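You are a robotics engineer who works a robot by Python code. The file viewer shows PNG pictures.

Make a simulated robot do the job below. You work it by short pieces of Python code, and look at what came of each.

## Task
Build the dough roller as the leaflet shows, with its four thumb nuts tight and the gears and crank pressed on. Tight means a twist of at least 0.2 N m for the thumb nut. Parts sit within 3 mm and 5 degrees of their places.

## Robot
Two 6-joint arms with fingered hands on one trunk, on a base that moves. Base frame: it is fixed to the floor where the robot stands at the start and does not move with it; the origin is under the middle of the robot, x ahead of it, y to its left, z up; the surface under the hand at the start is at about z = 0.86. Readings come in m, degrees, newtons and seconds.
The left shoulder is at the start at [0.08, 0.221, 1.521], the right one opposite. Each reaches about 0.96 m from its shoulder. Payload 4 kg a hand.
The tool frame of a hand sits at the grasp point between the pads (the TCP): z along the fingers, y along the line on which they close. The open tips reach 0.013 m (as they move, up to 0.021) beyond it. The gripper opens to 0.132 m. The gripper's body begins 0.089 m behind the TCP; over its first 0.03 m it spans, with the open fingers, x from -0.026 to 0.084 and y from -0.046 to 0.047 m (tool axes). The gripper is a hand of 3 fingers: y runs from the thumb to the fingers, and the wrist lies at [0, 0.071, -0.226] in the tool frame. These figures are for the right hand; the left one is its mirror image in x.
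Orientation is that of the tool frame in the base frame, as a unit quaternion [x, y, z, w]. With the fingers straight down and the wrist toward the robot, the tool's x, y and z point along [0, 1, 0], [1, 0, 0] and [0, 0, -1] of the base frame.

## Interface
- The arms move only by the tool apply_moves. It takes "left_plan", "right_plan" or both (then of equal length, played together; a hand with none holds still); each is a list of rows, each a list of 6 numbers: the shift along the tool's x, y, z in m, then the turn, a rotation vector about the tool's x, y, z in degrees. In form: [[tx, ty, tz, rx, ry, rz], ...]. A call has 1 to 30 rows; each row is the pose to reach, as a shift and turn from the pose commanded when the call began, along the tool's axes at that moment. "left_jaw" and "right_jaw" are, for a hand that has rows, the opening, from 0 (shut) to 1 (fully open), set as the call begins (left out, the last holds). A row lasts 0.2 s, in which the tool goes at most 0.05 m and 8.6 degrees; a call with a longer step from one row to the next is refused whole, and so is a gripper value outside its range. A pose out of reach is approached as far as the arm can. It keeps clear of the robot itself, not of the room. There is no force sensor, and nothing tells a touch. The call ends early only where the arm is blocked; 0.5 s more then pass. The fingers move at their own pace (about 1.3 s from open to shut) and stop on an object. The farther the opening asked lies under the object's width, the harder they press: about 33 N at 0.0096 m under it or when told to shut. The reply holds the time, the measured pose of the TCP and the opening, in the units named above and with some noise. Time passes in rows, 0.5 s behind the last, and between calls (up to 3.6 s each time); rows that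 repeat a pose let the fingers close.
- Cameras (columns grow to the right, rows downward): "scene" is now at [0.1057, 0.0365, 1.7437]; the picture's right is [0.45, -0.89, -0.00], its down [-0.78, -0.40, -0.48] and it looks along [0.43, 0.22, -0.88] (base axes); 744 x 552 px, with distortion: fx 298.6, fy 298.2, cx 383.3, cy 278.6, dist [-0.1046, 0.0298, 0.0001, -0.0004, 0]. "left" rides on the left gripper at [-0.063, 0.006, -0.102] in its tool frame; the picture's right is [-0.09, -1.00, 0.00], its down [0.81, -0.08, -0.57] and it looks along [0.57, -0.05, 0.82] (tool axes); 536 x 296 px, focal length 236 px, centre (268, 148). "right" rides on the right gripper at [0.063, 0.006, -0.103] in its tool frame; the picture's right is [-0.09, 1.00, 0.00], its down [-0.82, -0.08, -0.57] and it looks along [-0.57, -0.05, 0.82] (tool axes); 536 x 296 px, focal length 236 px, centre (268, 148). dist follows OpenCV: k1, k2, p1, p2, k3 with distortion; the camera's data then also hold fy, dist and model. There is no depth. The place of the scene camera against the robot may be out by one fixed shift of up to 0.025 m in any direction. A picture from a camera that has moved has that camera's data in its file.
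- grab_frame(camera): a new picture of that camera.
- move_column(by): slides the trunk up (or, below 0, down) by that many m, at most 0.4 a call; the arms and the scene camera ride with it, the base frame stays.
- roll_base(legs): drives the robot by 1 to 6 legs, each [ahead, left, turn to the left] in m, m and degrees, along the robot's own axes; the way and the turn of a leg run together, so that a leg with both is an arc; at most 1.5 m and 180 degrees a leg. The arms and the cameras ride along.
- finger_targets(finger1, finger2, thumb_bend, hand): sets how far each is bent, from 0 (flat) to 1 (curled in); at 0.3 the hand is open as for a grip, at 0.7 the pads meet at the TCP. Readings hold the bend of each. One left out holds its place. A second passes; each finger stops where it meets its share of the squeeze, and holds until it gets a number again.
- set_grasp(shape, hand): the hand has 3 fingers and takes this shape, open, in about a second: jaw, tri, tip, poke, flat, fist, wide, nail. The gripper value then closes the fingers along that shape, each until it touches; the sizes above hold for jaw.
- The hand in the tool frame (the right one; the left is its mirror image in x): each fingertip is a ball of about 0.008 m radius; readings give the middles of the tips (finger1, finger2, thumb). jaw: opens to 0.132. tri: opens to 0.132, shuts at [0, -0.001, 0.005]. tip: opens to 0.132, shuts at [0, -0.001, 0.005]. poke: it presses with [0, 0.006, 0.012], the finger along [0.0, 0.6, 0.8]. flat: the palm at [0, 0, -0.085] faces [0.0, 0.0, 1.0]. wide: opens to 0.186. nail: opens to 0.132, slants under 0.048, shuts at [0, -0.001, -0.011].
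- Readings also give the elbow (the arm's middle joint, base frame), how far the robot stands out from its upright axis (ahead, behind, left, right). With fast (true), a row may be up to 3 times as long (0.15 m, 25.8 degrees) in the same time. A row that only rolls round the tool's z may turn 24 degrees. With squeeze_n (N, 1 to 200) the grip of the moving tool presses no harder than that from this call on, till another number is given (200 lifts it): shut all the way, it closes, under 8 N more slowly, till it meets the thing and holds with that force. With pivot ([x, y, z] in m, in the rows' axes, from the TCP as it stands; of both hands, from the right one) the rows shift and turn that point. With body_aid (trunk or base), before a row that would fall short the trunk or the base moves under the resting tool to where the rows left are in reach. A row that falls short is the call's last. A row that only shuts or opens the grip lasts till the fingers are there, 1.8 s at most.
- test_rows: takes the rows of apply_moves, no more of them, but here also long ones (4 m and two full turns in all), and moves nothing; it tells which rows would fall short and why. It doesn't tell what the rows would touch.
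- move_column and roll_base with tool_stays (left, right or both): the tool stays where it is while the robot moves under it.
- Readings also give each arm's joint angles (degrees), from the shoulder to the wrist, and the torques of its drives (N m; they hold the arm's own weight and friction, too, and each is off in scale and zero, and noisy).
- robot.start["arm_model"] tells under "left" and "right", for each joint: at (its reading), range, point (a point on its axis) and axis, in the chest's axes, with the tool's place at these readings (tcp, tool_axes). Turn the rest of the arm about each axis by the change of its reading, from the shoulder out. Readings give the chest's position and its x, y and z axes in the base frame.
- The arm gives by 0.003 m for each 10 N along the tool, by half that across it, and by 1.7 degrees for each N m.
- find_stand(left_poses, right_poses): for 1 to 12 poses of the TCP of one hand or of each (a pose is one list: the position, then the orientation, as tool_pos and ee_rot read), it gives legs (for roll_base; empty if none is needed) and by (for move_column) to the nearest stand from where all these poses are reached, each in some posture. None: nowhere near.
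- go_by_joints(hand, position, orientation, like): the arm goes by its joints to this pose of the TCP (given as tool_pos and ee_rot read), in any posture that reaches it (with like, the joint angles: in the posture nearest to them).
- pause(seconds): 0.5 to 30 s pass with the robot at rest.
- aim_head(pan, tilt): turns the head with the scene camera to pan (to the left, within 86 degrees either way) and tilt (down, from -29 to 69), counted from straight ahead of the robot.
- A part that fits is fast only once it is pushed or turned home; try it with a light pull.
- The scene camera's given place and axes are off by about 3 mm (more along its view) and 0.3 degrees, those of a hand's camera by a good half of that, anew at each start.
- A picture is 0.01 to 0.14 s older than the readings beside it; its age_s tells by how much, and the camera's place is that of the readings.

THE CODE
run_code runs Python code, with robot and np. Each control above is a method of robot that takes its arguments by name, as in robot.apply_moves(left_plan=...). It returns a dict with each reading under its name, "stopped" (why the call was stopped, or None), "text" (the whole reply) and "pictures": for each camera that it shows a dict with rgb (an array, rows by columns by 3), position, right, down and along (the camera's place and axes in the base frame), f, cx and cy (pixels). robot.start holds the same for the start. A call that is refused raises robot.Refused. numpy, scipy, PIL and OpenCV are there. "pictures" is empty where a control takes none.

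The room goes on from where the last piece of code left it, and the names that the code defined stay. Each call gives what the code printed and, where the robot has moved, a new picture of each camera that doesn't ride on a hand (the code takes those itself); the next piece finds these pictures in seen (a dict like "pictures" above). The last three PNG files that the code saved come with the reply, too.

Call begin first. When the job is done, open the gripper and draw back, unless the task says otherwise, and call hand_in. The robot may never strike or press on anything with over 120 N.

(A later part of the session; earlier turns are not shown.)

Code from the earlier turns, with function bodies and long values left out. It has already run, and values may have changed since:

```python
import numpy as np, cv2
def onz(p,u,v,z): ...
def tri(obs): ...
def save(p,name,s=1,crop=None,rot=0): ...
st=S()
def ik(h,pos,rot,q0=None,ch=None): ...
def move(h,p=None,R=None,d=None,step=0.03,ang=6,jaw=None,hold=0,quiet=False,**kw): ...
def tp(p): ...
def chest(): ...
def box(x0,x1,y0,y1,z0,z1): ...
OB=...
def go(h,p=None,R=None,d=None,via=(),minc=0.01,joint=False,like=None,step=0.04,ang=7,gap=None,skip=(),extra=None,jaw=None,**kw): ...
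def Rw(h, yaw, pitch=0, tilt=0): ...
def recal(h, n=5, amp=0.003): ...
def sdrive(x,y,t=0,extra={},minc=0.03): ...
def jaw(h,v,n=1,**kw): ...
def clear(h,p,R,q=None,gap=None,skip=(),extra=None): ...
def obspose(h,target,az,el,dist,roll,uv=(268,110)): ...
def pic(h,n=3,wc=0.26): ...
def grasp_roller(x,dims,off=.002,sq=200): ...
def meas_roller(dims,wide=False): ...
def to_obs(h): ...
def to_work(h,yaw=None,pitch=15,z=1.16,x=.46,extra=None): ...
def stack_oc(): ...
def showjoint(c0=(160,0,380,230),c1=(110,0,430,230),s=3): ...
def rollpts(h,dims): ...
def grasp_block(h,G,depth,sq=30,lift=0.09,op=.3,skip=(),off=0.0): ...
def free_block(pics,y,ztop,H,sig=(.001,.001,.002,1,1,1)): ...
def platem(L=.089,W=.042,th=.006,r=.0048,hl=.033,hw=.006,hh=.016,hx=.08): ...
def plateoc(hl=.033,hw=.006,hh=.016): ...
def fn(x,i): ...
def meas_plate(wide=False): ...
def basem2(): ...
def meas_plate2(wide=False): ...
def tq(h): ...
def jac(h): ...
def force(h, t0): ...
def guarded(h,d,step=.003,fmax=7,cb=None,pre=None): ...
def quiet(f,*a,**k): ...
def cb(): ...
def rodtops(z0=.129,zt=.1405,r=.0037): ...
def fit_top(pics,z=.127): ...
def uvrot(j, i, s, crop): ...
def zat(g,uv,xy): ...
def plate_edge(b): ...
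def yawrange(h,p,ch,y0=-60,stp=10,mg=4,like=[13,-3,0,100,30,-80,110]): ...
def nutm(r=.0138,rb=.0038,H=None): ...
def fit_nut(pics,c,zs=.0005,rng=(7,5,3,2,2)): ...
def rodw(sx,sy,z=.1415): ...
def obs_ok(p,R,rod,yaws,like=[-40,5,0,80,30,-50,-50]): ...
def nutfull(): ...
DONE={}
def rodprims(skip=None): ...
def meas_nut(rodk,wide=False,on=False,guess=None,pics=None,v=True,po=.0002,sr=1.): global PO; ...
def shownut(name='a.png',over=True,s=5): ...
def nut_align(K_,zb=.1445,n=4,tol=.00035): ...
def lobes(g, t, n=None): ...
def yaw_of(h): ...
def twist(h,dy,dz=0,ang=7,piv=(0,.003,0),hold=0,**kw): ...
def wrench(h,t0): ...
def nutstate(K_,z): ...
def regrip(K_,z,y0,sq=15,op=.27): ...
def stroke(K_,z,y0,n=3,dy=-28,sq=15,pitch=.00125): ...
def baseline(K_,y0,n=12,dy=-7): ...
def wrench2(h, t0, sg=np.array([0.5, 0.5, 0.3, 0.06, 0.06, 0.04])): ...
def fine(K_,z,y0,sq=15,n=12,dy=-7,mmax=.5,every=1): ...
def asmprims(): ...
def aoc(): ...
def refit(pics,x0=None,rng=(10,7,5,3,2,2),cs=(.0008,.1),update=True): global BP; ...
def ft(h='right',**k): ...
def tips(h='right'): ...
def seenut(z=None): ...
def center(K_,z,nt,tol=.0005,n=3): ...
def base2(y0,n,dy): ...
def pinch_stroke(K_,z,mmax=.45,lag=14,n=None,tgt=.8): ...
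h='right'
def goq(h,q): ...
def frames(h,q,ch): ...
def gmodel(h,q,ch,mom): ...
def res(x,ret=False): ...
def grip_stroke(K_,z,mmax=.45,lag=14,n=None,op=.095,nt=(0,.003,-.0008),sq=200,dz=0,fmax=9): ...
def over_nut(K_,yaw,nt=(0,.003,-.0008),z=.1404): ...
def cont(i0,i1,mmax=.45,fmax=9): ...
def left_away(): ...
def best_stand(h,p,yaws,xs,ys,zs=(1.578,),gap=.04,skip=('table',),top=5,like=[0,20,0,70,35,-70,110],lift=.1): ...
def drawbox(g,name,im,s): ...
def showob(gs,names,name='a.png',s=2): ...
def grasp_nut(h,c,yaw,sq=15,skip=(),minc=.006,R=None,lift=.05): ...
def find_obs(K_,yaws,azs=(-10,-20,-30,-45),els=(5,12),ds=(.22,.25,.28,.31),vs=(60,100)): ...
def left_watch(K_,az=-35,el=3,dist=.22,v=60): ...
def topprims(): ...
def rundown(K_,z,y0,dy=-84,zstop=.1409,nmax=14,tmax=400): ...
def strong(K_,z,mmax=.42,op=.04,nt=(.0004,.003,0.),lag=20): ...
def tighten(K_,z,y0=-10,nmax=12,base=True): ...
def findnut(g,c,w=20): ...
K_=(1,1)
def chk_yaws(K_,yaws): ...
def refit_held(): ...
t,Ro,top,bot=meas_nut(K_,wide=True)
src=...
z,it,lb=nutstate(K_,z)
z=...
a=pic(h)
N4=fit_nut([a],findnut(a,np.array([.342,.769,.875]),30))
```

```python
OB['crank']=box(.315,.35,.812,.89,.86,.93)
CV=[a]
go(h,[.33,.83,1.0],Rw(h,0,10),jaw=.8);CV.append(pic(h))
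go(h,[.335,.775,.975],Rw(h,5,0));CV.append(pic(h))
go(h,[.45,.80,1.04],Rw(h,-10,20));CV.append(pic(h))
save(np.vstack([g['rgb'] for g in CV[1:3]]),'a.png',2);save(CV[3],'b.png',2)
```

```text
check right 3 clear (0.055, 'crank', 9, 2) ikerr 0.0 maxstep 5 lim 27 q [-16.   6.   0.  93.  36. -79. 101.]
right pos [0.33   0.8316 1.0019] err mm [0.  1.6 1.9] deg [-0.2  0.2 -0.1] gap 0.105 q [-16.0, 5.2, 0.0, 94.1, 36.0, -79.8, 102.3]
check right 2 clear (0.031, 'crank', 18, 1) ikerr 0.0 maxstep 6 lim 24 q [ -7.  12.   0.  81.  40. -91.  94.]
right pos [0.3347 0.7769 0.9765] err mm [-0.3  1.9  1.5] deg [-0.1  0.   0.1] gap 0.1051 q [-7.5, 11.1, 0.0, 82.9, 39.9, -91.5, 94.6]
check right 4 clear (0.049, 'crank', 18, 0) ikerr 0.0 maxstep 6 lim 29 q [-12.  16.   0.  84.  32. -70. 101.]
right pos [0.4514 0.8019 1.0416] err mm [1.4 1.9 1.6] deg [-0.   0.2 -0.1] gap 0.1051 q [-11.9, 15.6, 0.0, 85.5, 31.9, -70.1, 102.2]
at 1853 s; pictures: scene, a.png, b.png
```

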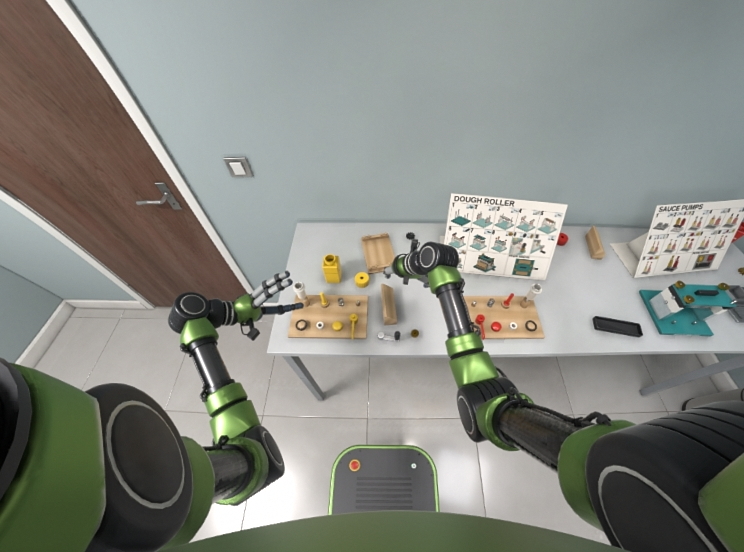

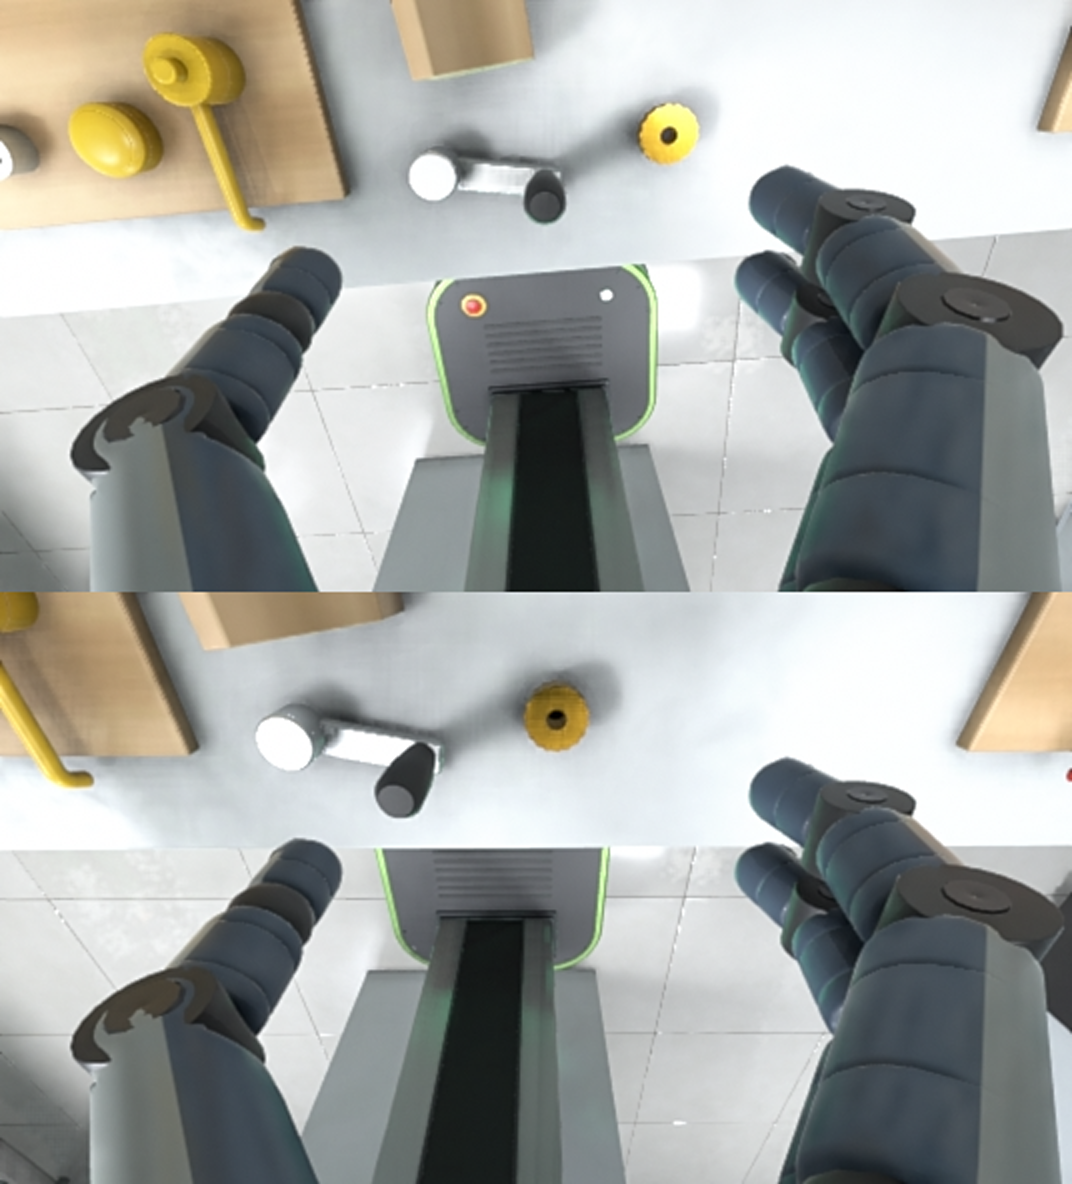

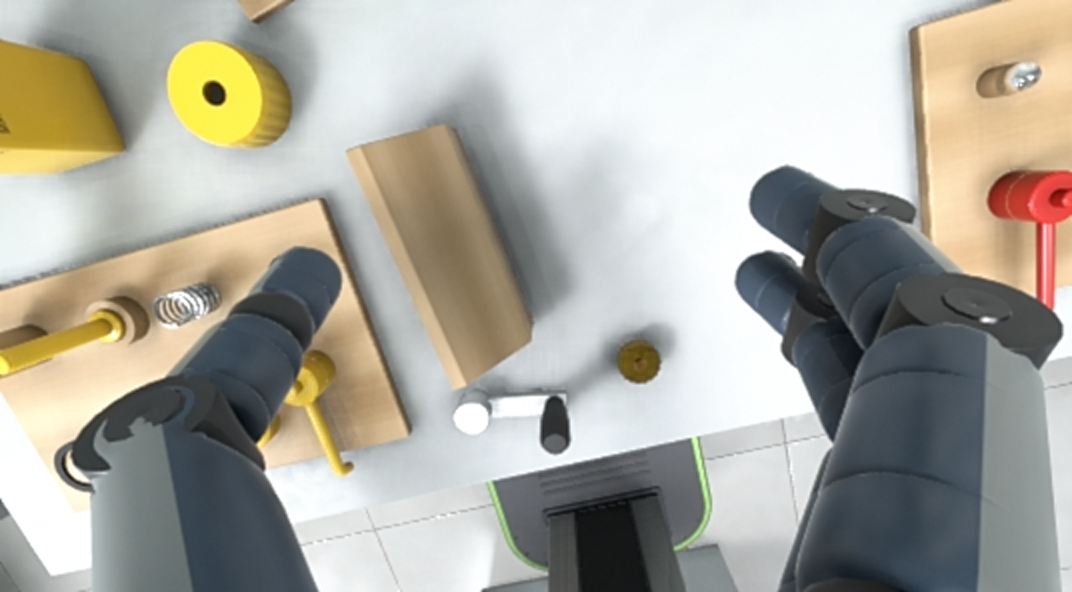

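```python
hub,e=tri([(CV[0],284/2,219/2),(CV[1],433/2,176/2),(CV[2],285/2,(743-592)/2),(CV[3],471/2,418/2)]);print('hub top',hub,e)
han,e=tri([(CV[0],363/2,253/2),(CV[1],544/2,206/2),(CV[2],397/2,(799-592)/2),(CV[3],555/2,443/2)]);print('handle top',han,e)
rc,e=tri([(CV[0],218/2,162/2),(CV[1],413/2,80/2),(CV[2],204/2,(649-592)/2),(CV[3],452/2,389/2)]);print('ramp top near +y',rc,e)
rl,e=tri([(CV[0],364/2,118/2),(CV[1],534/2,56/2),(CV[2],403/2,(610-592)/2),(CV[3],531/2,341/2)]);print('ramp low near',rl,e)
print('far',onz(CV[3],347/2,151/2,rc[2]),onz(CV[3],446/2,125/2,rl[2]))
OB['crank']=box(han[0]-.009,han[0]+.009,han[1]-.009,han[1]+.009,.86,han[2]+.002);OB['crank2']=box(.312,.345,.812,.89,.86,hub[2]+.002)
OB['ramp1']=box(.378,.525,.825,.888,.86,.935)
best_stand(h,N4,(-60,-70,-80,-90),(-.2,-.15),(.95,1.05,1.15))
```

```text
hub top [0.333  0.8826 0.8786] [0.0001, 0.0005, 0.0004, 0.0004]
handle top [0.3228 0.8289 0.9122] [0.0007, 0.0007, 0.0002, 0.0009]
ramp top near +y [0.3759 0.8722 0.9259] [0.0003, 0.0002, 0.0003, 0.0002]
ramp low near [0.38   0.8269 0.8787] [0.0033, 0.0024, 0.0028, 0.0052]
far [0.5063 0.8833 0.9259] [0.5114 0.8428 0.8787]
((0.028, 'crank2', 9), -0.2, 1.05, 1.578, -80, [10, 5, 0, 73, 20, -42, 149])
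((0.028, 'crank2', 9), -0.15, 1.05, 1.578, -80, [12, -3, 0, 82, 20, -43, 148])
((0.028, 'crank2', 9), -0.2, 1.15, 1.578, -80, [24, 10, 0, 66, 30, -46, 131])
((0.028, 'crank2', 9), -0.15, 1.15, 1.578, -80, [27, 3, 0, 76, 30, -49, 129])
((0.027, 'ramp1', 22), -0.2, 0.95, 1.578, -70, [-2, 5, 0, 73, 17, -41, 153])
at 1853 s; pictures: none, as the robot has not moved
```

```python
go(h,[.35,.66,1.10],Rw(h,-40,5),jaw=.3)
sdrive(-.2,1.04)
go(h,N4+[0,-.01,.12],Rw(h,-78));recal(h,3)
grasp_nut(h,N4,-78,lift=.07,minc=.008)
go(h,[.36,.76,1.13],Rw(h,-30,0))
```

```text
check right 5 clear (0.104, 'ramp1', 18, 0) ikerr 0.0 maxstep 6 lim 28 q [  4.   6.   0. 110.  29. -87. 130.]
right pos [0.3494 0.661  1.1007] err mm [-0.6  1.   0.7] deg [ 0.   0.  -0.2] gap 0.0365 q [4.0, 5.7, 0.0, 111.0, 28.7, -87.3, 130.7]
drive clear (0.14, 'ypump', 18, 'left')
base [-0.1988  1.043  -0.2   ]
check right 6 clear (0.074, 'ramp1', 18, 5) ikerr 0.0 maxstep 5 lim 18 q [ 11.   3.   0.  96.  17. -62. 154.]
right pos [0.3435 0.7559 0.9941] err mm [ 1.8 -3.  -0.7] deg [-0.   0.   0.4] gap 0.0393 q [11.6, 2.7, 0.0, 96.3, 17.2, -62.6, 153.0]
recal right 6 [ 0.84 -2.68 -1.02] [-0.19  0.02  0.46]
check right 2 clear (0.037, 'crank', 9, 1) ikerr 0.0 maxstep 8 lim 20 q [ 10.   4.   0.  82.  18. -49. 151.]
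right pos [0.3409 0.7695 0.9219] err mm [-0.8  0.6  1.9] deg [ 0.3  0.1 -0. ] gap 0.0392 q [9.9, 2.8, 0.0, 84.1, 18.6, -50.5, 151.0]
nut [0.3417 0.769  0.8748]
check right 2 clear (0.018, 'table', 0, 1) ikerr 0.0 maxstep 5 lim 22 q [  9.   5.   0.  76.  20. -45. 149.]
right pos [0.3441 0.7682 0.8942] err mm [-0.3 -1.4  1.2] deg [ 0.4  0.  -0. ] gap 0.0392 q [9.8, 4.1, 0.0, 77.8, 19.9, -45.8, 149.0]
off [ 0.  -0.5 17.2]
off [0.2 0.4 6. ]
right pos [0.3443 0.7701 0.8778] err mm [-0.2  0.8  2.4] deg [ 0.4  0.  -0. ] gap 0.0392 q [9.7, 5.1, 0.0, 73.6, 21.1, -42.6, 147.4]
final in tool [-0.3  3.   0.7]
gap 0.0217 [[12.6, 17.8, 3.4], [-11.2, 17.9, 4.5], [0.3, -16.7, 2.7]]
right pos [0.3435 0.7703 0.9621] err mm [-1.1  0.9  0.7] deg [ 0.5 -0.1 -0. ] gap 0.0217 q [9.8, 2.4, 0.0, 91.3, 17.0, -56.8, 153.8]
fit n 43 median px 0.30 inl 0.95
held change mm [ 0.09  0.04 -1.74] deg [ 1.08 -0.96  0.  ] sd [0.35 0.14 0.64 0.95 1.25 0.  ]
[ 0.0001  0.0028 -0.0005] 0.0217 [[12.6, 17.8, 3.4], [-11.2, 17.9, 4.5], [0.3, -16.7, 2.7]]
check right 7 clear (0.061, 'ramp1', 18, 0) ikerr 0.0 maxstep 8 lim 13 q [  15.   17.    0.  101.   39. -102.  119.]
right pos [0.36   0.7591 1.1299] err mm [-0.  -0.9 -0.1] deg [ 0.2  0.2 -0.1] gap 0.0206 q [15.7, 15.9, 0.0, 102.7, 39.9, -103.0, 119.2]
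at 1870 s; pictures: scene, a.png
```

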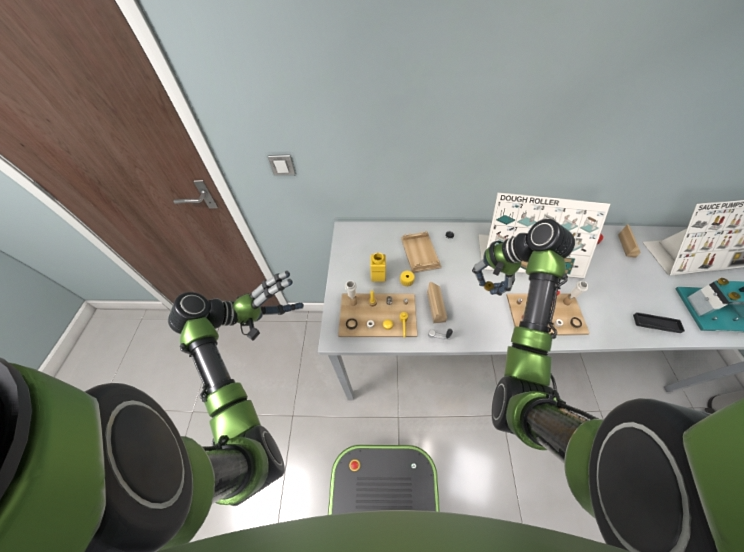

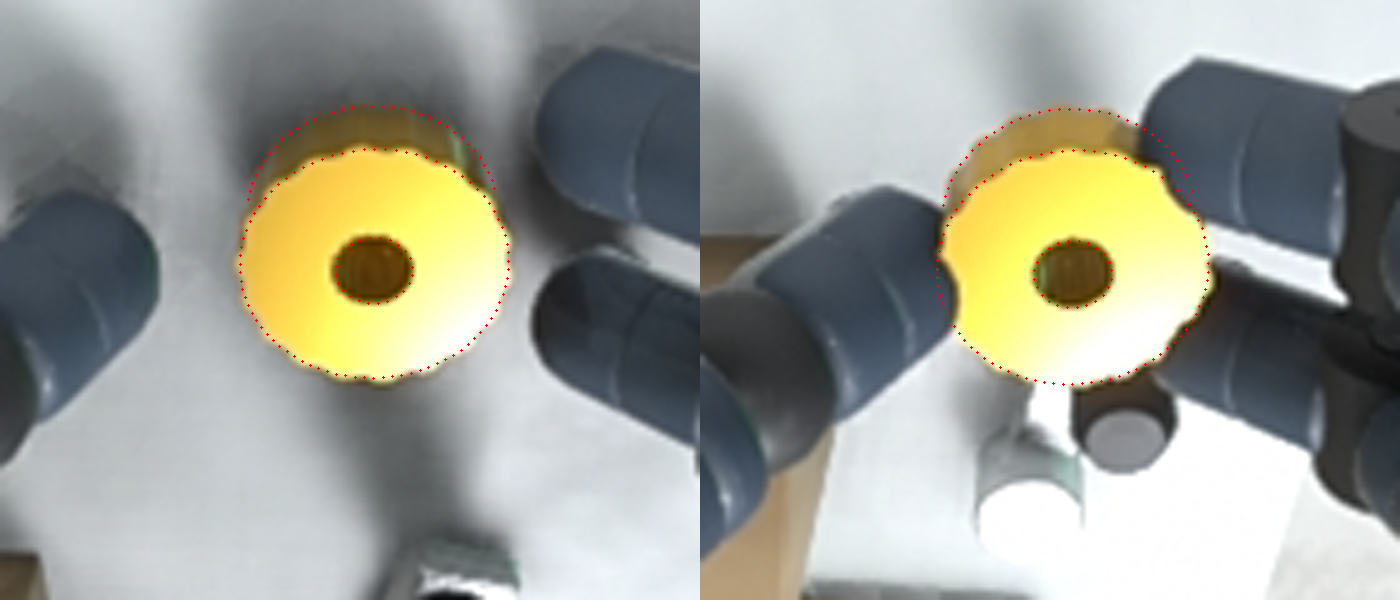

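```python
go(h,[.33,.78,1.13],Rw(h,-30,0))
sdrive(-.13,-.2)
K_=(-1,-1)
yr=yawrange('right',rodw(*K_,.145),chest(),y0=-30,stp=4);print(yr)
find_obs(K_,np.linspace(*yr[0],5))
```

```text
check right 1 clear (0.188, 'ramp1', 18, 0) ikerr 0.0 maxstep 6 lim 12 q [  14.   12.    0.  108.   39. -103.  121.]
right pos [0.3297 0.7793 1.1313] err mm [-0.3 -0.7  1.3] deg [-0.1 -0.1 -0.3] gap 0.0206 q [14.1, 11.3, 0.0, 109.1, 39.6, -103.5, 121.5]
drive clear (0.097, 'rods', 0, 'right')
base [-0.1305 -0.1975  0.1   ]
([22, -66], [-10, 1, 0, 86, 10, -109, 83], [-4, 14, 0, 102, 41, -64, 165])
(0.22, -30, 5, 100, 0.032, (0.038, 'rods', 18), [-13, -12, 0, 93, 42, -55, -70])
(0.22, -20, 5, 60, 0.041, (0.031, 'rods', 18), [-15, -16, 0, 95, 37, -47, -59])
(0.22, -20, 5, 100, 0.035, (0.051, 'rods', 18), [-22, -17, 0, 97, 33, -43, -51])
(0.22, -20, 12, 60, 0.034, (0.038, 'rods', 18), [-15, -15, 0, 100, 31, -57, -50])
(0.22, -20, 12, 100, 0.027, (0.058, 'rods', 18), [-22, -16, 0, 102, 27, -54, -43])
(0.22, -10, 5, 60, 0.042, (0.047, 'rods', 18), [-26, -20, 0, 99, 21, -36, -32])
(0.22, -10, 5, 100, 0.04, (0.062, 'rods', 18), [-35, -19, 0, 99, 11, -34, -18])
(0.22, -10, 12, 60, 0.035, (0.054, 'rods', 18), [-26, -19, 0, 104, 19, -48, -27])
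at 1877 s; pictures: scene
```

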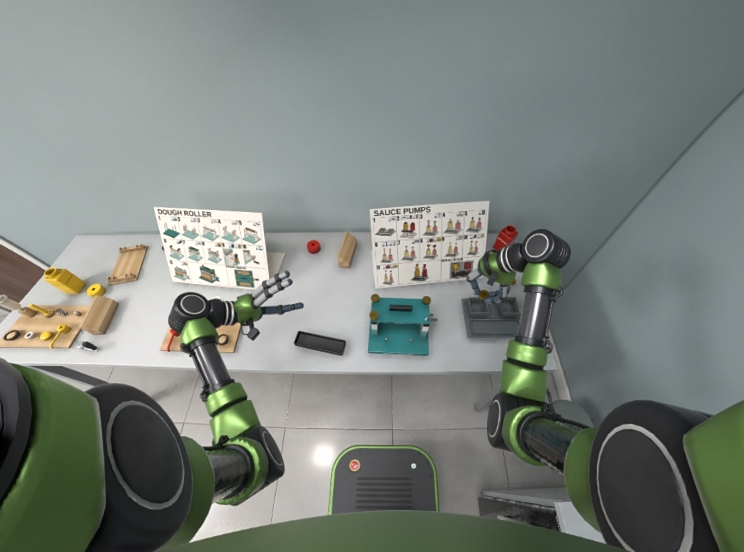

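```python
go(h,rodw(*K_,.185),Rw(h,0),via=[(rodw(*K_,.22),Rw(h,-10))]);recal(h,3)
left_watch(K_,-30,5,.22,100)
chk_yaws(K_,(18,0,-30,-62))
refit_held()
bot=nut_align(K_)
```

```text
check right 6 clear (0.026, 'rods', 0, 5) ikerr 0.0 maxstep 6 lim 13 q [  -4.   11.    0.   97.   41. -101.  104.]
right pos [ 0.3912 -0.322   1.0606] err mm [-1.9 -0.7  0.7] deg [-0.1  0.1 -0.1] gap 0.0206 q [-3.5, 10.0, 0.0, 98.5, 40.8, -102.0, 104.7]
recal right 6 [-0.5  -0.46  0.38] [-0.16  0.15  0.01]
check left 10 clear (0.038, 'other', 9, 9) ikerr 0.0 maxstep 7 lim 16 q [-13. -12.   0.  93.  42. -55. -70.]
left pos [ 0.3287 -0.2413  1.0244] err mm [-0.2  0.2 -0.1] deg [-0.1 -0.1  0.1] gap 0.1316 q [-13.4, -12.5, 0.0, 93.4, 41.9, -55.1, -69.6]
recal left 6 [1.23 0.92 0.4 ] [-0.05  0.08  0.12]
18 0.0 [  -4.   13.    0.   86.   40. -106.   85.] (0.033, 'other', 24)
0 0.0 [ -3.  10.   0.  91.  40. -96.  99.] (0.041, 'other', 24)
-30 0.0 [ -5.   5.   0.  97.  33. -78. 125.] (0.048, 'other', 31)
-62 0.0 [ -9.   1.   0. 101.  13. -65. 160.] (0.039, 'other', 31)
fit n 268 median px 0.24 inl 0.79
base [ 0.4249 -0.2413  0.8749  0.04    0.1    -2.0628] moved [-1.   1.2  0.2] [[0.1, 0.4, 0.8], [-0.1, -0.5, 0.2]]
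top [  0.05  -2.9  186.74] bot [ -0.27  -2.57 170.74] tilt [ 1.1 -1.2] PO [-0.65 -0.44  0.08] cams [[0.1, 0.5, 1.4], [-0.3, -0.7, 0.7]] inl 0.80
top [  0.51  -0.24 160.16] bot [  0.24   0.01 144.16] tilt [ 1.  -0.9] PO [-0.63 -0.48  0.08] cams [[0.5, 0.6, 1.4], [-0.6, -0.6, 0.5]] inl 0.76
at 1887 s; pictures: scene, b.png, a.png
```

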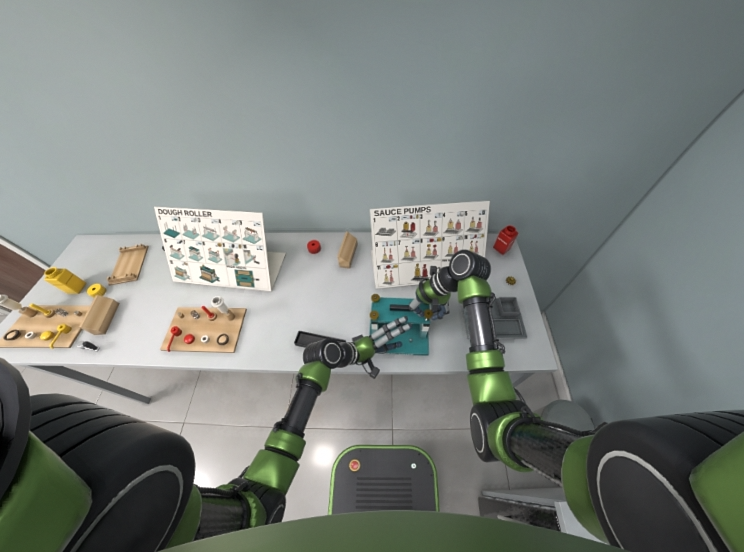

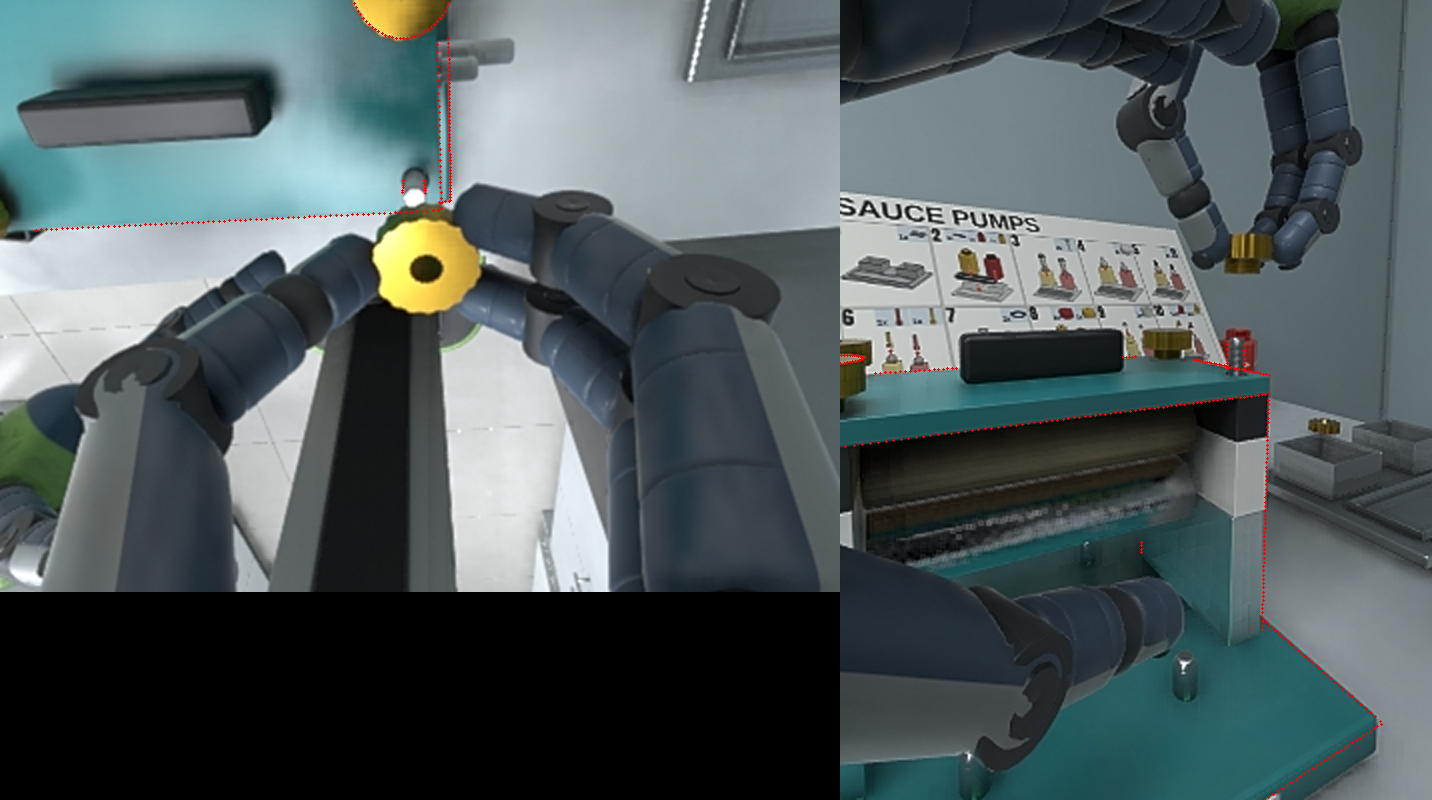

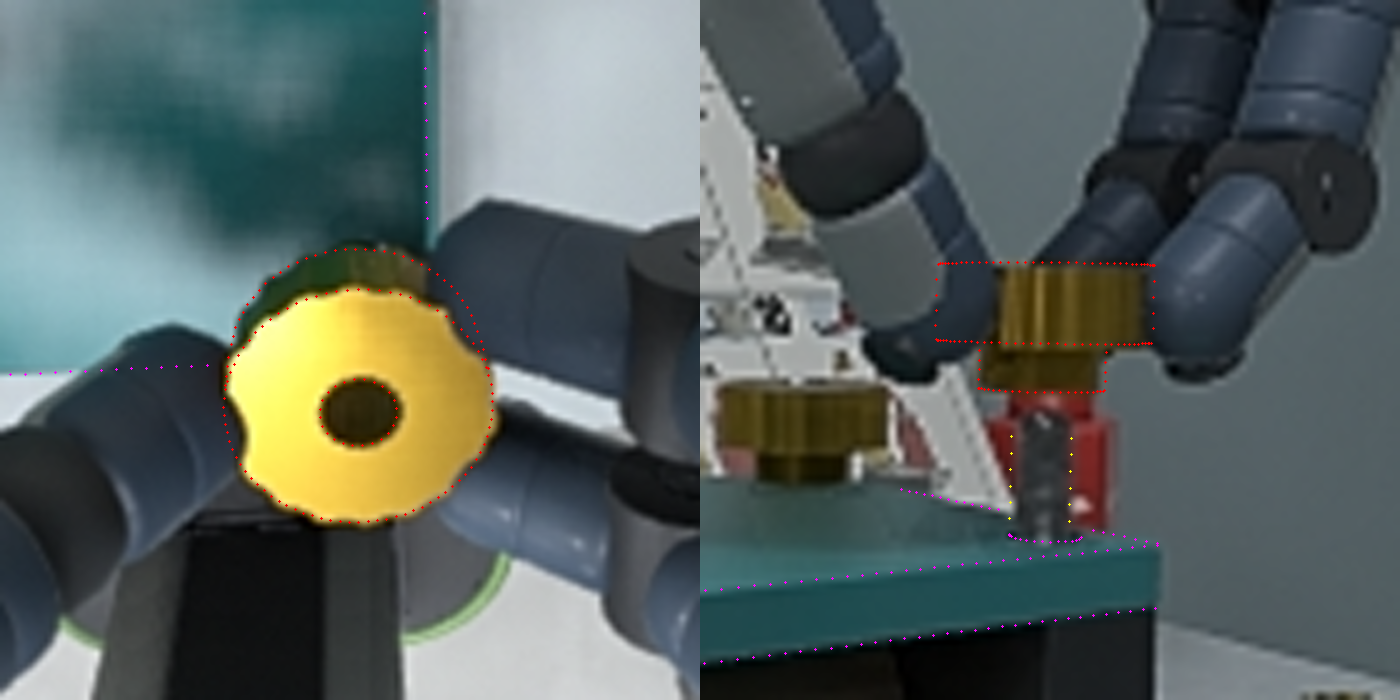

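```python
move(h,d=[-.0005,-.0003,0],quiet=True)
r=guarded(h,[0,0,-.021],.0015,3.5)
t,Ro,top,bot=meas_nut(K_,wide=True);shownut('b.png',False)
assert top[2]<.1455
z,it,lb=nutstate(K_,top[2]);st.nt=np.array([it[0],it[1],0])
for i in range(2): twist(h,-29,-.0001,ang=6,piv=st.nt);z,it,lb=nutstate(K_,z)
z=rundown(K_,z,18,dy=-78,tmax=340,nmax=15);shownut('a.png')
```

```text
1.5 mm  F [-0. -0. -0.] lag 0.8 gap 0.0206 
    3.0 mm  F [-0.  -0.3  0.2] lag -0.2 gap 0.0206 
    4.5 mm  F [-0.  -0.2  0.1] lag 0.8 gap 0.0206 
    6.0 mm  F [-0.1 -0.4  0.1] lag 0.9 gap 0.0206 
    7.5 mm  F [-0.6 -2.   0.2] lag 0.2 gap 0.0205 
    9.0 mm  F [-0.5 -0.9  0.4] lag 0.4 gap 0.0203 
   10.5 mm  F [-0.3 -0.4  0.1] lag -0.1 gap 0.0203 
   12.0 mm  F [-0.5 -0.6  0.4] lag 0.5 gap 0.0203 
   13.5 mm  F [-0.7 -0.5  0.1] lag -0.0 gap 0.0203 
   15.0 mm  F [-0.7 -0.8  0.1] lag 0.2 gap 0.0206 
   16.5 mm  F [-0.8 -2.5  1. ] lag 0.1 gap 0.0207 
   18.0 mm  F [-0.3 -1.8  3. ] lag 1.2 gap 0.0212 
   19.5 mm  F [-0.9 -2.7  6. ] lag 4.5 gap 0.0213 
top [ -0.84   0.22 144.38] bot [ -1.08   0.38 128.38] tilt [ 0.8 -0.6] PO [-0.64 -0.53  0.08] cams [[-0.5, 1.6, 1.6], [-0.2, -1.1, 0.5]] inl 0.74
yaw 0 top [ -0.82   0.3  144.54] in tool [-0.5  1.5 -0.6] lobes (18.0, -1.7, 0.15) gap 0.0213
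yaw -29 top [ -0.38  -1.06 144.49] in tool [-0.1  1.7 -1. ] lobes (18.0, -10.0, 0.17) gap 0.0218
yaw -58 top [ -0.49  -0.02 144.39] in tool [-0.1  1.7 -1.4] lobes (18.0, 1.7, 0.18) gap 0.0218
  stroke 0 z 144.61 slip mod 20: 5.2 [ 0.2  2.3 -0.6] [ 17.7  17.  -16.5]
  stroke 1 z 144.28 slip mod 20: 2.2 [ 0.7  2.7 -1.4] [ 17.1  16.8 -17.2]
  stroke 2 z 144.05 slip mod 20: 6.3 [ 0.8  2.4 -1.4] [ 16.3  16.1 -17.4]
  stroke 3 z 143.83 slip mod 20: 2.2 [ 1.6  3.1 -1.6] [ 17.4  15.5 -15.8]
  stroke 4 z 143.62 slip mod 20: 5.3 [ 1.   2.5 -1.6] [ 17.7  16.9 -16.9]
  stroke 5 z 143.14 slip mod 20: 1.1 [ 2.   2.8 -2.2] [ 18.2  16.2 -16.9]
  stroke 6 z 143.09 slip mod 20: 5.6 [ 1.1  2.3 -1.7] [ 16.9  15.4 -16.6]
  stroke 7 z 142.76 slip mod 20: 1.3 [ 1.6  3.2 -2.3] [ 17.7  15.5 -15.9]
  stroke 8 z 142.33 slip mod 20: 4.5 [ 0.8  2.3 -2.1] [ 16.8  16.  -16.9]
  stroke 9 z 142.31 slip mod 20: 1.1 [ 1.7  2.7 -2.4] [ 18.1  15.7 -17.7]
  stroke 10 z 141.95 slip mod 20: 5.5 [ 1.6  2.1 -2.2] [ 17.1  16.3 -18.4]
  stroke 11 z 141.70 slip mod 20: 2.0 [ 1.3  2.6 -2.2] [ 16.8  15.5 -16.4]
  stroke 12 z 141.26 slip mod 20: 4.2 [ 0.7  2.  -2. ] [ 17.2  16.1 -17.5]
  stroke 13 z 141.10 slip mod 20: 1.3 [ 1.5  3.3 -2.3] [ 14.3  12.1 -14.7]
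at 2023 s; pictures: scene, b.png, a.png
```

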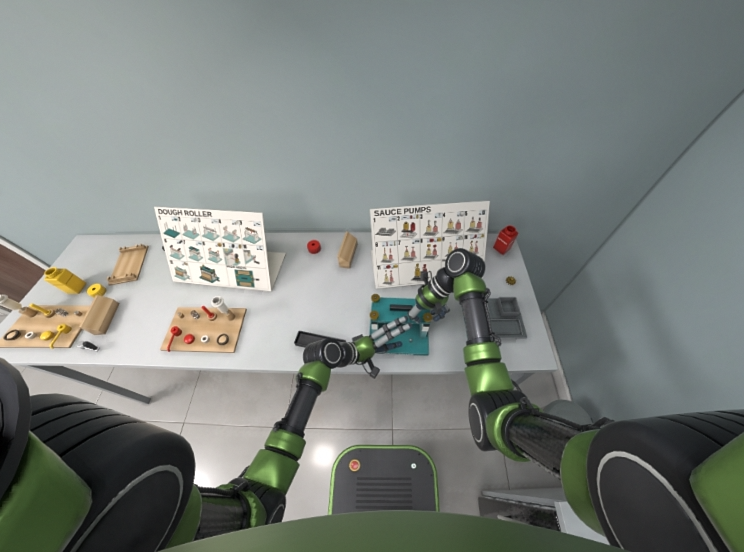

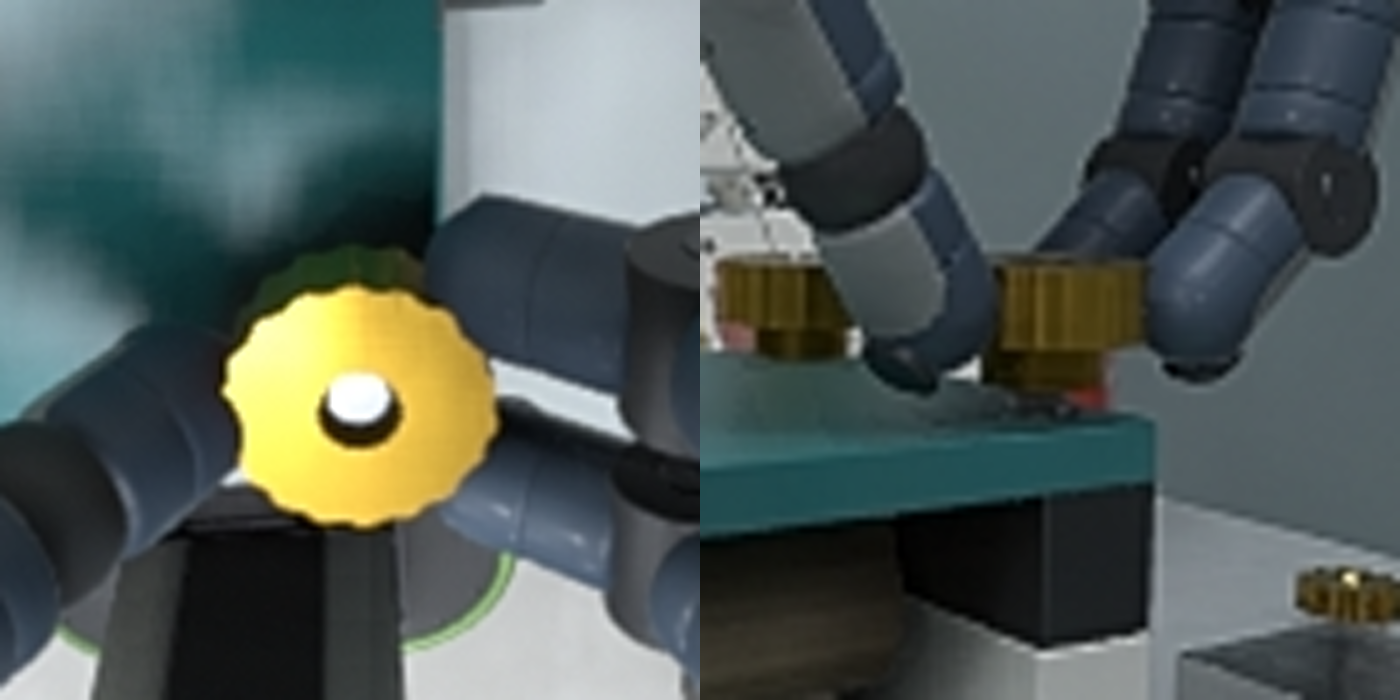

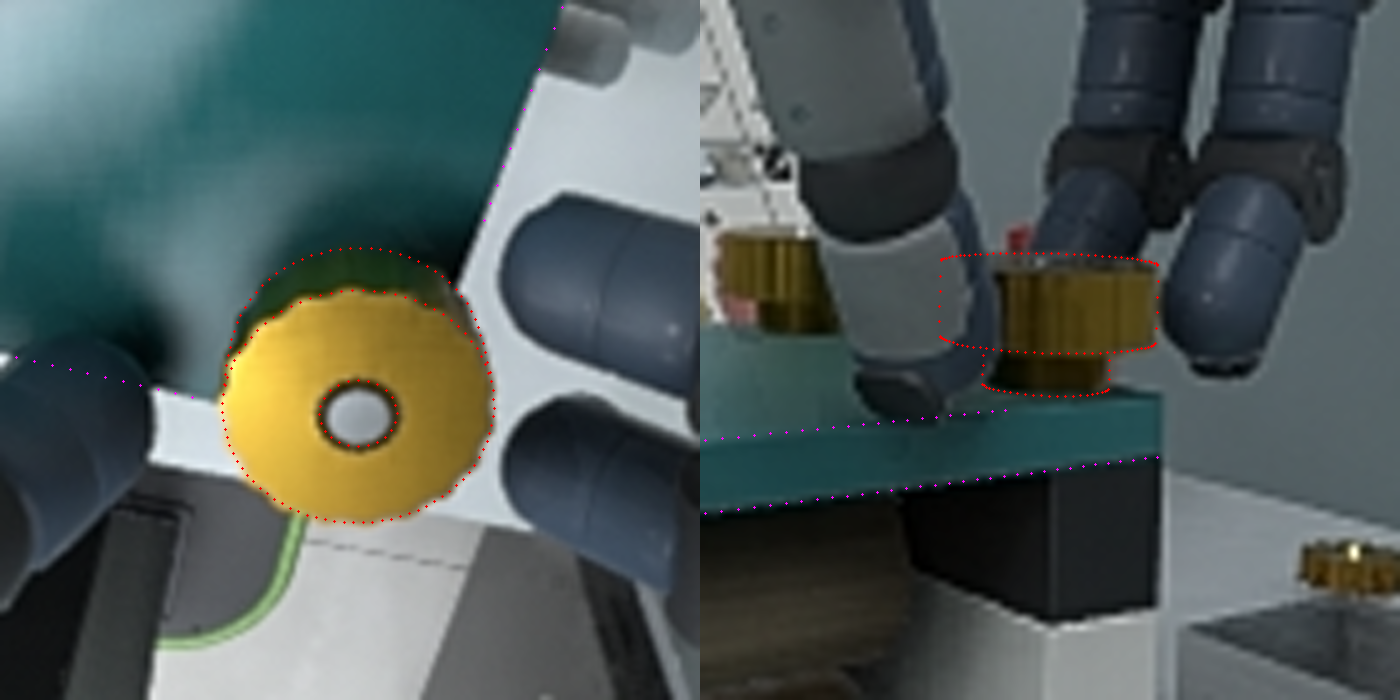

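```python
strong.__defaults__=(.45,.04,(.0004,.003,.0012),20)
z=tighten(K_,z,y0=0,nmax=11)
z,it,lb=nutstate(K_,z);shownut('a.png',False)
```

```text
z 140.89 x0 1.4 ph0 -3.3 | nut [ -3.  -8. -13. -18. -22. -27. -32. -36.] 
     Mz [0.11 0.14 0.19 0.23 0.22 0.23 0.23 0.08] full [-0.07  0.03  0.15  0.13  0.22  0.12  0.24 -0.07] Flat 4.4 x 2.1
z 140.61 x0 1.3 ph0 0.0 | nut [ -1.  -5.  -9. -14. -18. -23. -28.] 
     Mz [0.07 0.23 0.2  0.23 0.23 0.28 0.27] full [-0.15  0.11  0.15  0.19  0.3   0.25  0.31] Flat 3.5 x 2.4
z 140.63 x0 1.2 ph0 -7.6 | nut [  1.  -1.  -6. -11. -14. -20. -24. -29.] 
     Mz [0.12 0.23 0.26 0.29 0.27 0.3  0.33 0.21] full [-0.07  0.29  0.42  0.4   0.37  0.18  0.43  0.03] Flat 1.4 x 1.8
z 140.79 x0 1.2 ph0 4.0 | nut [ -2.  -2.  -8. -10. -13.] 
     Mz [0.05 0.35 0.26 0.32 0.27] full [-0.01  0.38  0.04  0.11 -0.04] Flat 4.9 x 3.5
z 140.70 x0 1.2 ph0 -7.2 | nut [  1.   0.  -1.  -3.  -8. -12. -10.] 
     Mz [0.09 0.25 0.33 0.44 0.43 0.42 0.06] full [0.06 0.21 0.31 0.49 0.55 0.55 0.26] Flat 2.9 x -0.2
yaw -35 top [ -0.3   -0.34 140.88] in tool [ 0.5  1.8 -0.8] lobes (18.0, 2.1, 0.21) gap 0.0404
at 2089 s; pictures: scene, a.png
```

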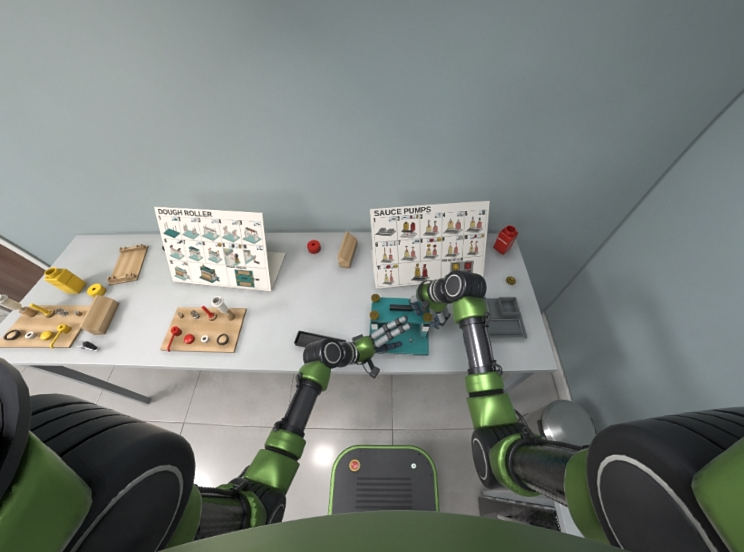

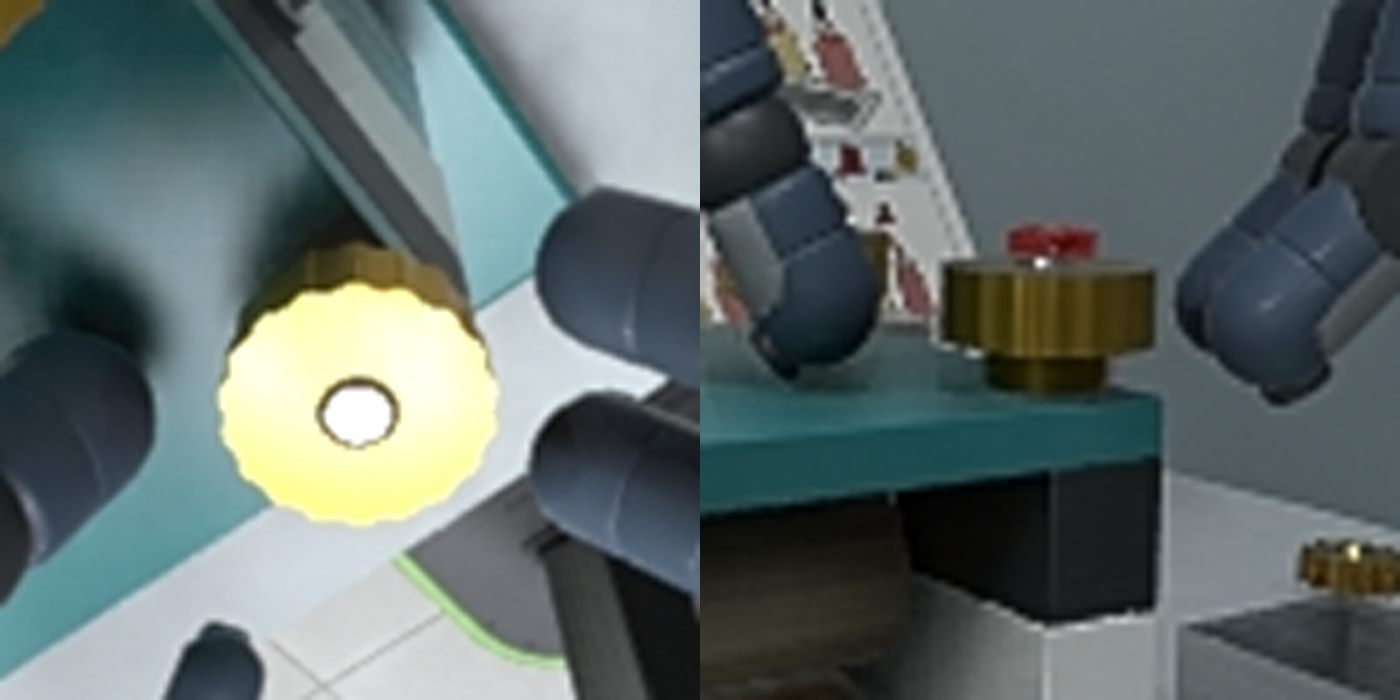

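```python
DONE[K_]=.1408
def leave(): jaw(h,.3);move(h,d=[0,0,.03],step=.01,quiet=True);move(h,d=[0,0,.02],quiet=True)
leave()
strong.__defaults__=(.45,.04,(.0003,.003,.0005),20)
K_=(1,-1);go(h,rodw(*K_,.19),Rw(h,-5));left_watch(K_,-20,5,.26,100);chk_yaws(K_,(0,-45))
z=quiet(over_nut,K_,-5,(0,.003,.0005),.1408);z=tighten(K_,z,y0=-5,nmax=4);leave()
K_=(1,1);go(h,rodw(0,0,.21),Rw(h,0),minc=.005) if 0 else None
left_watch(K_,-30,5,.23,60) if 0 else None
```

```text
check right 5 clear (0.031, 'rods', 18, 0) ikerr 0.0 maxstep 6 lim 18 q [ -3.  19.   0.  86.  40. -97. 106.]
right pos [ 0.4522 -0.3242  1.066 ] err mm [-0.2 -1.8  1.2] deg [-0.2 -0.2  0.3] gap 0.0406 q [-2.8, 18.1, 0.0, 88.2, 39.8, -97.5, 105.9]
check left 2 clear (0.026, 'rods', 18, 1) ikerr 0.0 maxstep 7 lim 51 q [-16. -15.   0.  95.  36. -47. -57.]
left pos [ 0.34   -0.2327  1.0297] err mm [-1.4  1.3  1.9] deg [-0.   0.1  0.3] gap 0.1316 q [-17.0, -15.2, 0.0, 96.4, 35.2, -47.0, -55.6]
recal left 6 [-0.37  0.55  0.43] [-0.    0.2   0.11]
0 0.0 [ -3.  19.   0.  78.  40. -93.  97.] (0.085, 'other', 28)
-45 0.0 [ -6.  11.   0.  88.  26. -69. 138.] (0.065, 'other', 31)
z 140.93 x0 1.0 ph0 8.5 | nut [  0.   0.  -3.  -8. -12. -17. -19. -17.] 
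     Mz [0.23 0.18 0.31 0.22 0.22 0.26 0.41 0.14] full [ 0.5   0.02  0.28 -0.11 -0.16 -0.16  0.35  0.2 ] Flat 4.5 x -0.4
z 140.91 x0 0.7 ph0 -6.3 | nut [-0. -0. -0. -1. -3.] 
     Mz [0.31 0.07 0.13 0.11 0.16] full [0.54 0.35 0.29 0.22 0.27] Flat 5.6 x -2.2
z 140.92 x0 1.1 ph0 -6.4 | nut [-0. -2. -2.  1.] 
     Mz [0.38 0.26 0.06 0.12] full [0.78 0.48 0.14 0.23] Flat 2.9 x 1.4
at 2143 s; pictures: scene
```

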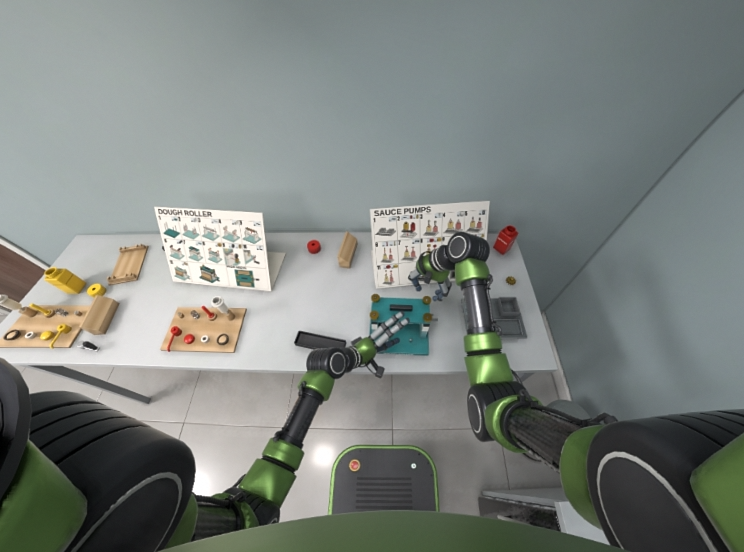

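```python
K_=(1,1)
p,R=obspose('left',rodw(*K_),-30,5,.23,90,uv=(268,60));q,e=ik('left',p,R);print(q,e)
go('left',p,R,via=[([.325,-.2,1.04],st.cmd['left'][1]),([.34,-.07,1.04],R)]);recal('left',3)
go(h,rodw(*K_,.19),Rw(h,10));chk_yaws(K_,(10,-30))
z=quiet(over_nut,K_,10,(0,.003,.0005),.1408);z=tighten(K_,z,y0=10,nmax=4);leave()
K_=(-1,1);left_watch(K_,-35,3,.22,60)
go(h,rodw(*K_,.19),Rw(h,10));chk_yaws(K_,(10,-30))
z=quiet(over_nut,K_,10,(0,.003,.0005),.1406);z=tighten(K_,z,y0=10,nmax=4);leave()
```

```text
[ 18.7729   2.8706   0.      77.3916  46.7859 -77.461  -94.5209] 2.310633936623128e-13
check left 7 clear (0.036, 'rods', 18, 2) ikerr 0.0 maxstep 10 lim 35 q [ 19.   3.   0.  77.  47. -77. -95.]
left pos [ 0.4114 -0.0508  1.0254] err mm [-0.9  0.3  1. ] deg [ 0.  -0.3 -0.2] gap 0.1316 q [18.7, 1.9, 0.0, 79.0, 46.9, -77.5, -94.4]
recal left 6 [ 0.84 -0.56  0.14] [ 0.08 -0.2   0.08]
check right 5 clear (0.03, 'rods', 0, 0) ikerr 0.0 maxstep 5 lim 23 q [-20.  28.   0.  73.  39. -92. 104.]
right pos [ 0.4589 -0.1634  1.0673] err mm [ 0.8 -0.9  2.4] deg [-0.3 -0.2 -0.1] gap 0.0402 q [-19.7, 27.0, 0.0, 74.8, 39.0, -92.7, 104.7]
10 0.0 [-20.  28.   0.  65.  40. -86.  99.] (0.05, 'other', 23)
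-30 0.0 [-22.  20.   0.  76.  26. -65. 138.] (0.066, 'other', 28)
z 141.07 x0 0.8 ph0 7.5 | nut [ 0. -0.  0. -2. -2.] 
     Mz [0.31 0.14 0.11 0.16 0.14] full [ 0.69  0.39  0.34 -0.07 -0.11] Flat 3.5 x -0.6
z 141.06 x0 0.4 ph0 7.5 | nut [-1. -0. -0. -2. -1.] 
     Mz [ 0.27  0.09 -0.01  0.13  0.17] full [0.85 0.47 0.16 0.36 0.36] Flat 6.6 x -2.5
check left 2 clear (0.053, 'drip', 18, 1) ikerr 0.0 maxstep 4 lim 34 q [  21.   -1.    0.   80.   48.  -81. -102.]
left pos [ 0.3673 -0.0541  1.0205] err mm [-0.4 -0.7 -0.2] deg [-0.3  0.   0.1] gap 0.1316 q [21.2, -1.4, 0.0, 80.8, 48.6, -81.5, -101.4]
recal left 6 [0.73 0.19 0.33] [-0.36  0.09  0.09]
check right 4 clear (0.031, 'rods', 0, 0) ikerr 0.0 maxstep 5 lim 21 q [-22.  19.   0.  87.  39. -94. 109.]
right pos [ 0.3994 -0.1632  1.0639] err mm [ 1.3 -2.9 -1.1] deg [-0.1 -0.5 -0.1] gap 0.0386 q [-22.1, 18.0, 0.0, 88.2, 38.8, -94.5, 109.2]
10 0.0 [-22.  18.   0.  79.  39. -88. 104.] (0.043, 'other', 23)
-30 0.0 [-25.  12.   0.  88.  23. -67. 143.] (0.058, 'other', 24)
z 140.32 x0 0.6 ph0 -3.5 | nut [-1.  2.  1. -0.  1.] 
     Mz [ 0.11  0.25  0.36 -0.01  0.08] full [-0.12 -0.04  0.35  0.11  0.33] Flat 4.4 x -1.3
z 140.41 x0 0.2 ph0 -4.3 | nut [ 0.  2.  1. -0.  2.] 
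     Mz [ 0.12  0.2   0.31 -0.02  0.  ] full [-0.19  0.04  0.29  0.09  0.19] Flat 5.6 x -1.3
at 2223 s; pictures: scene
```

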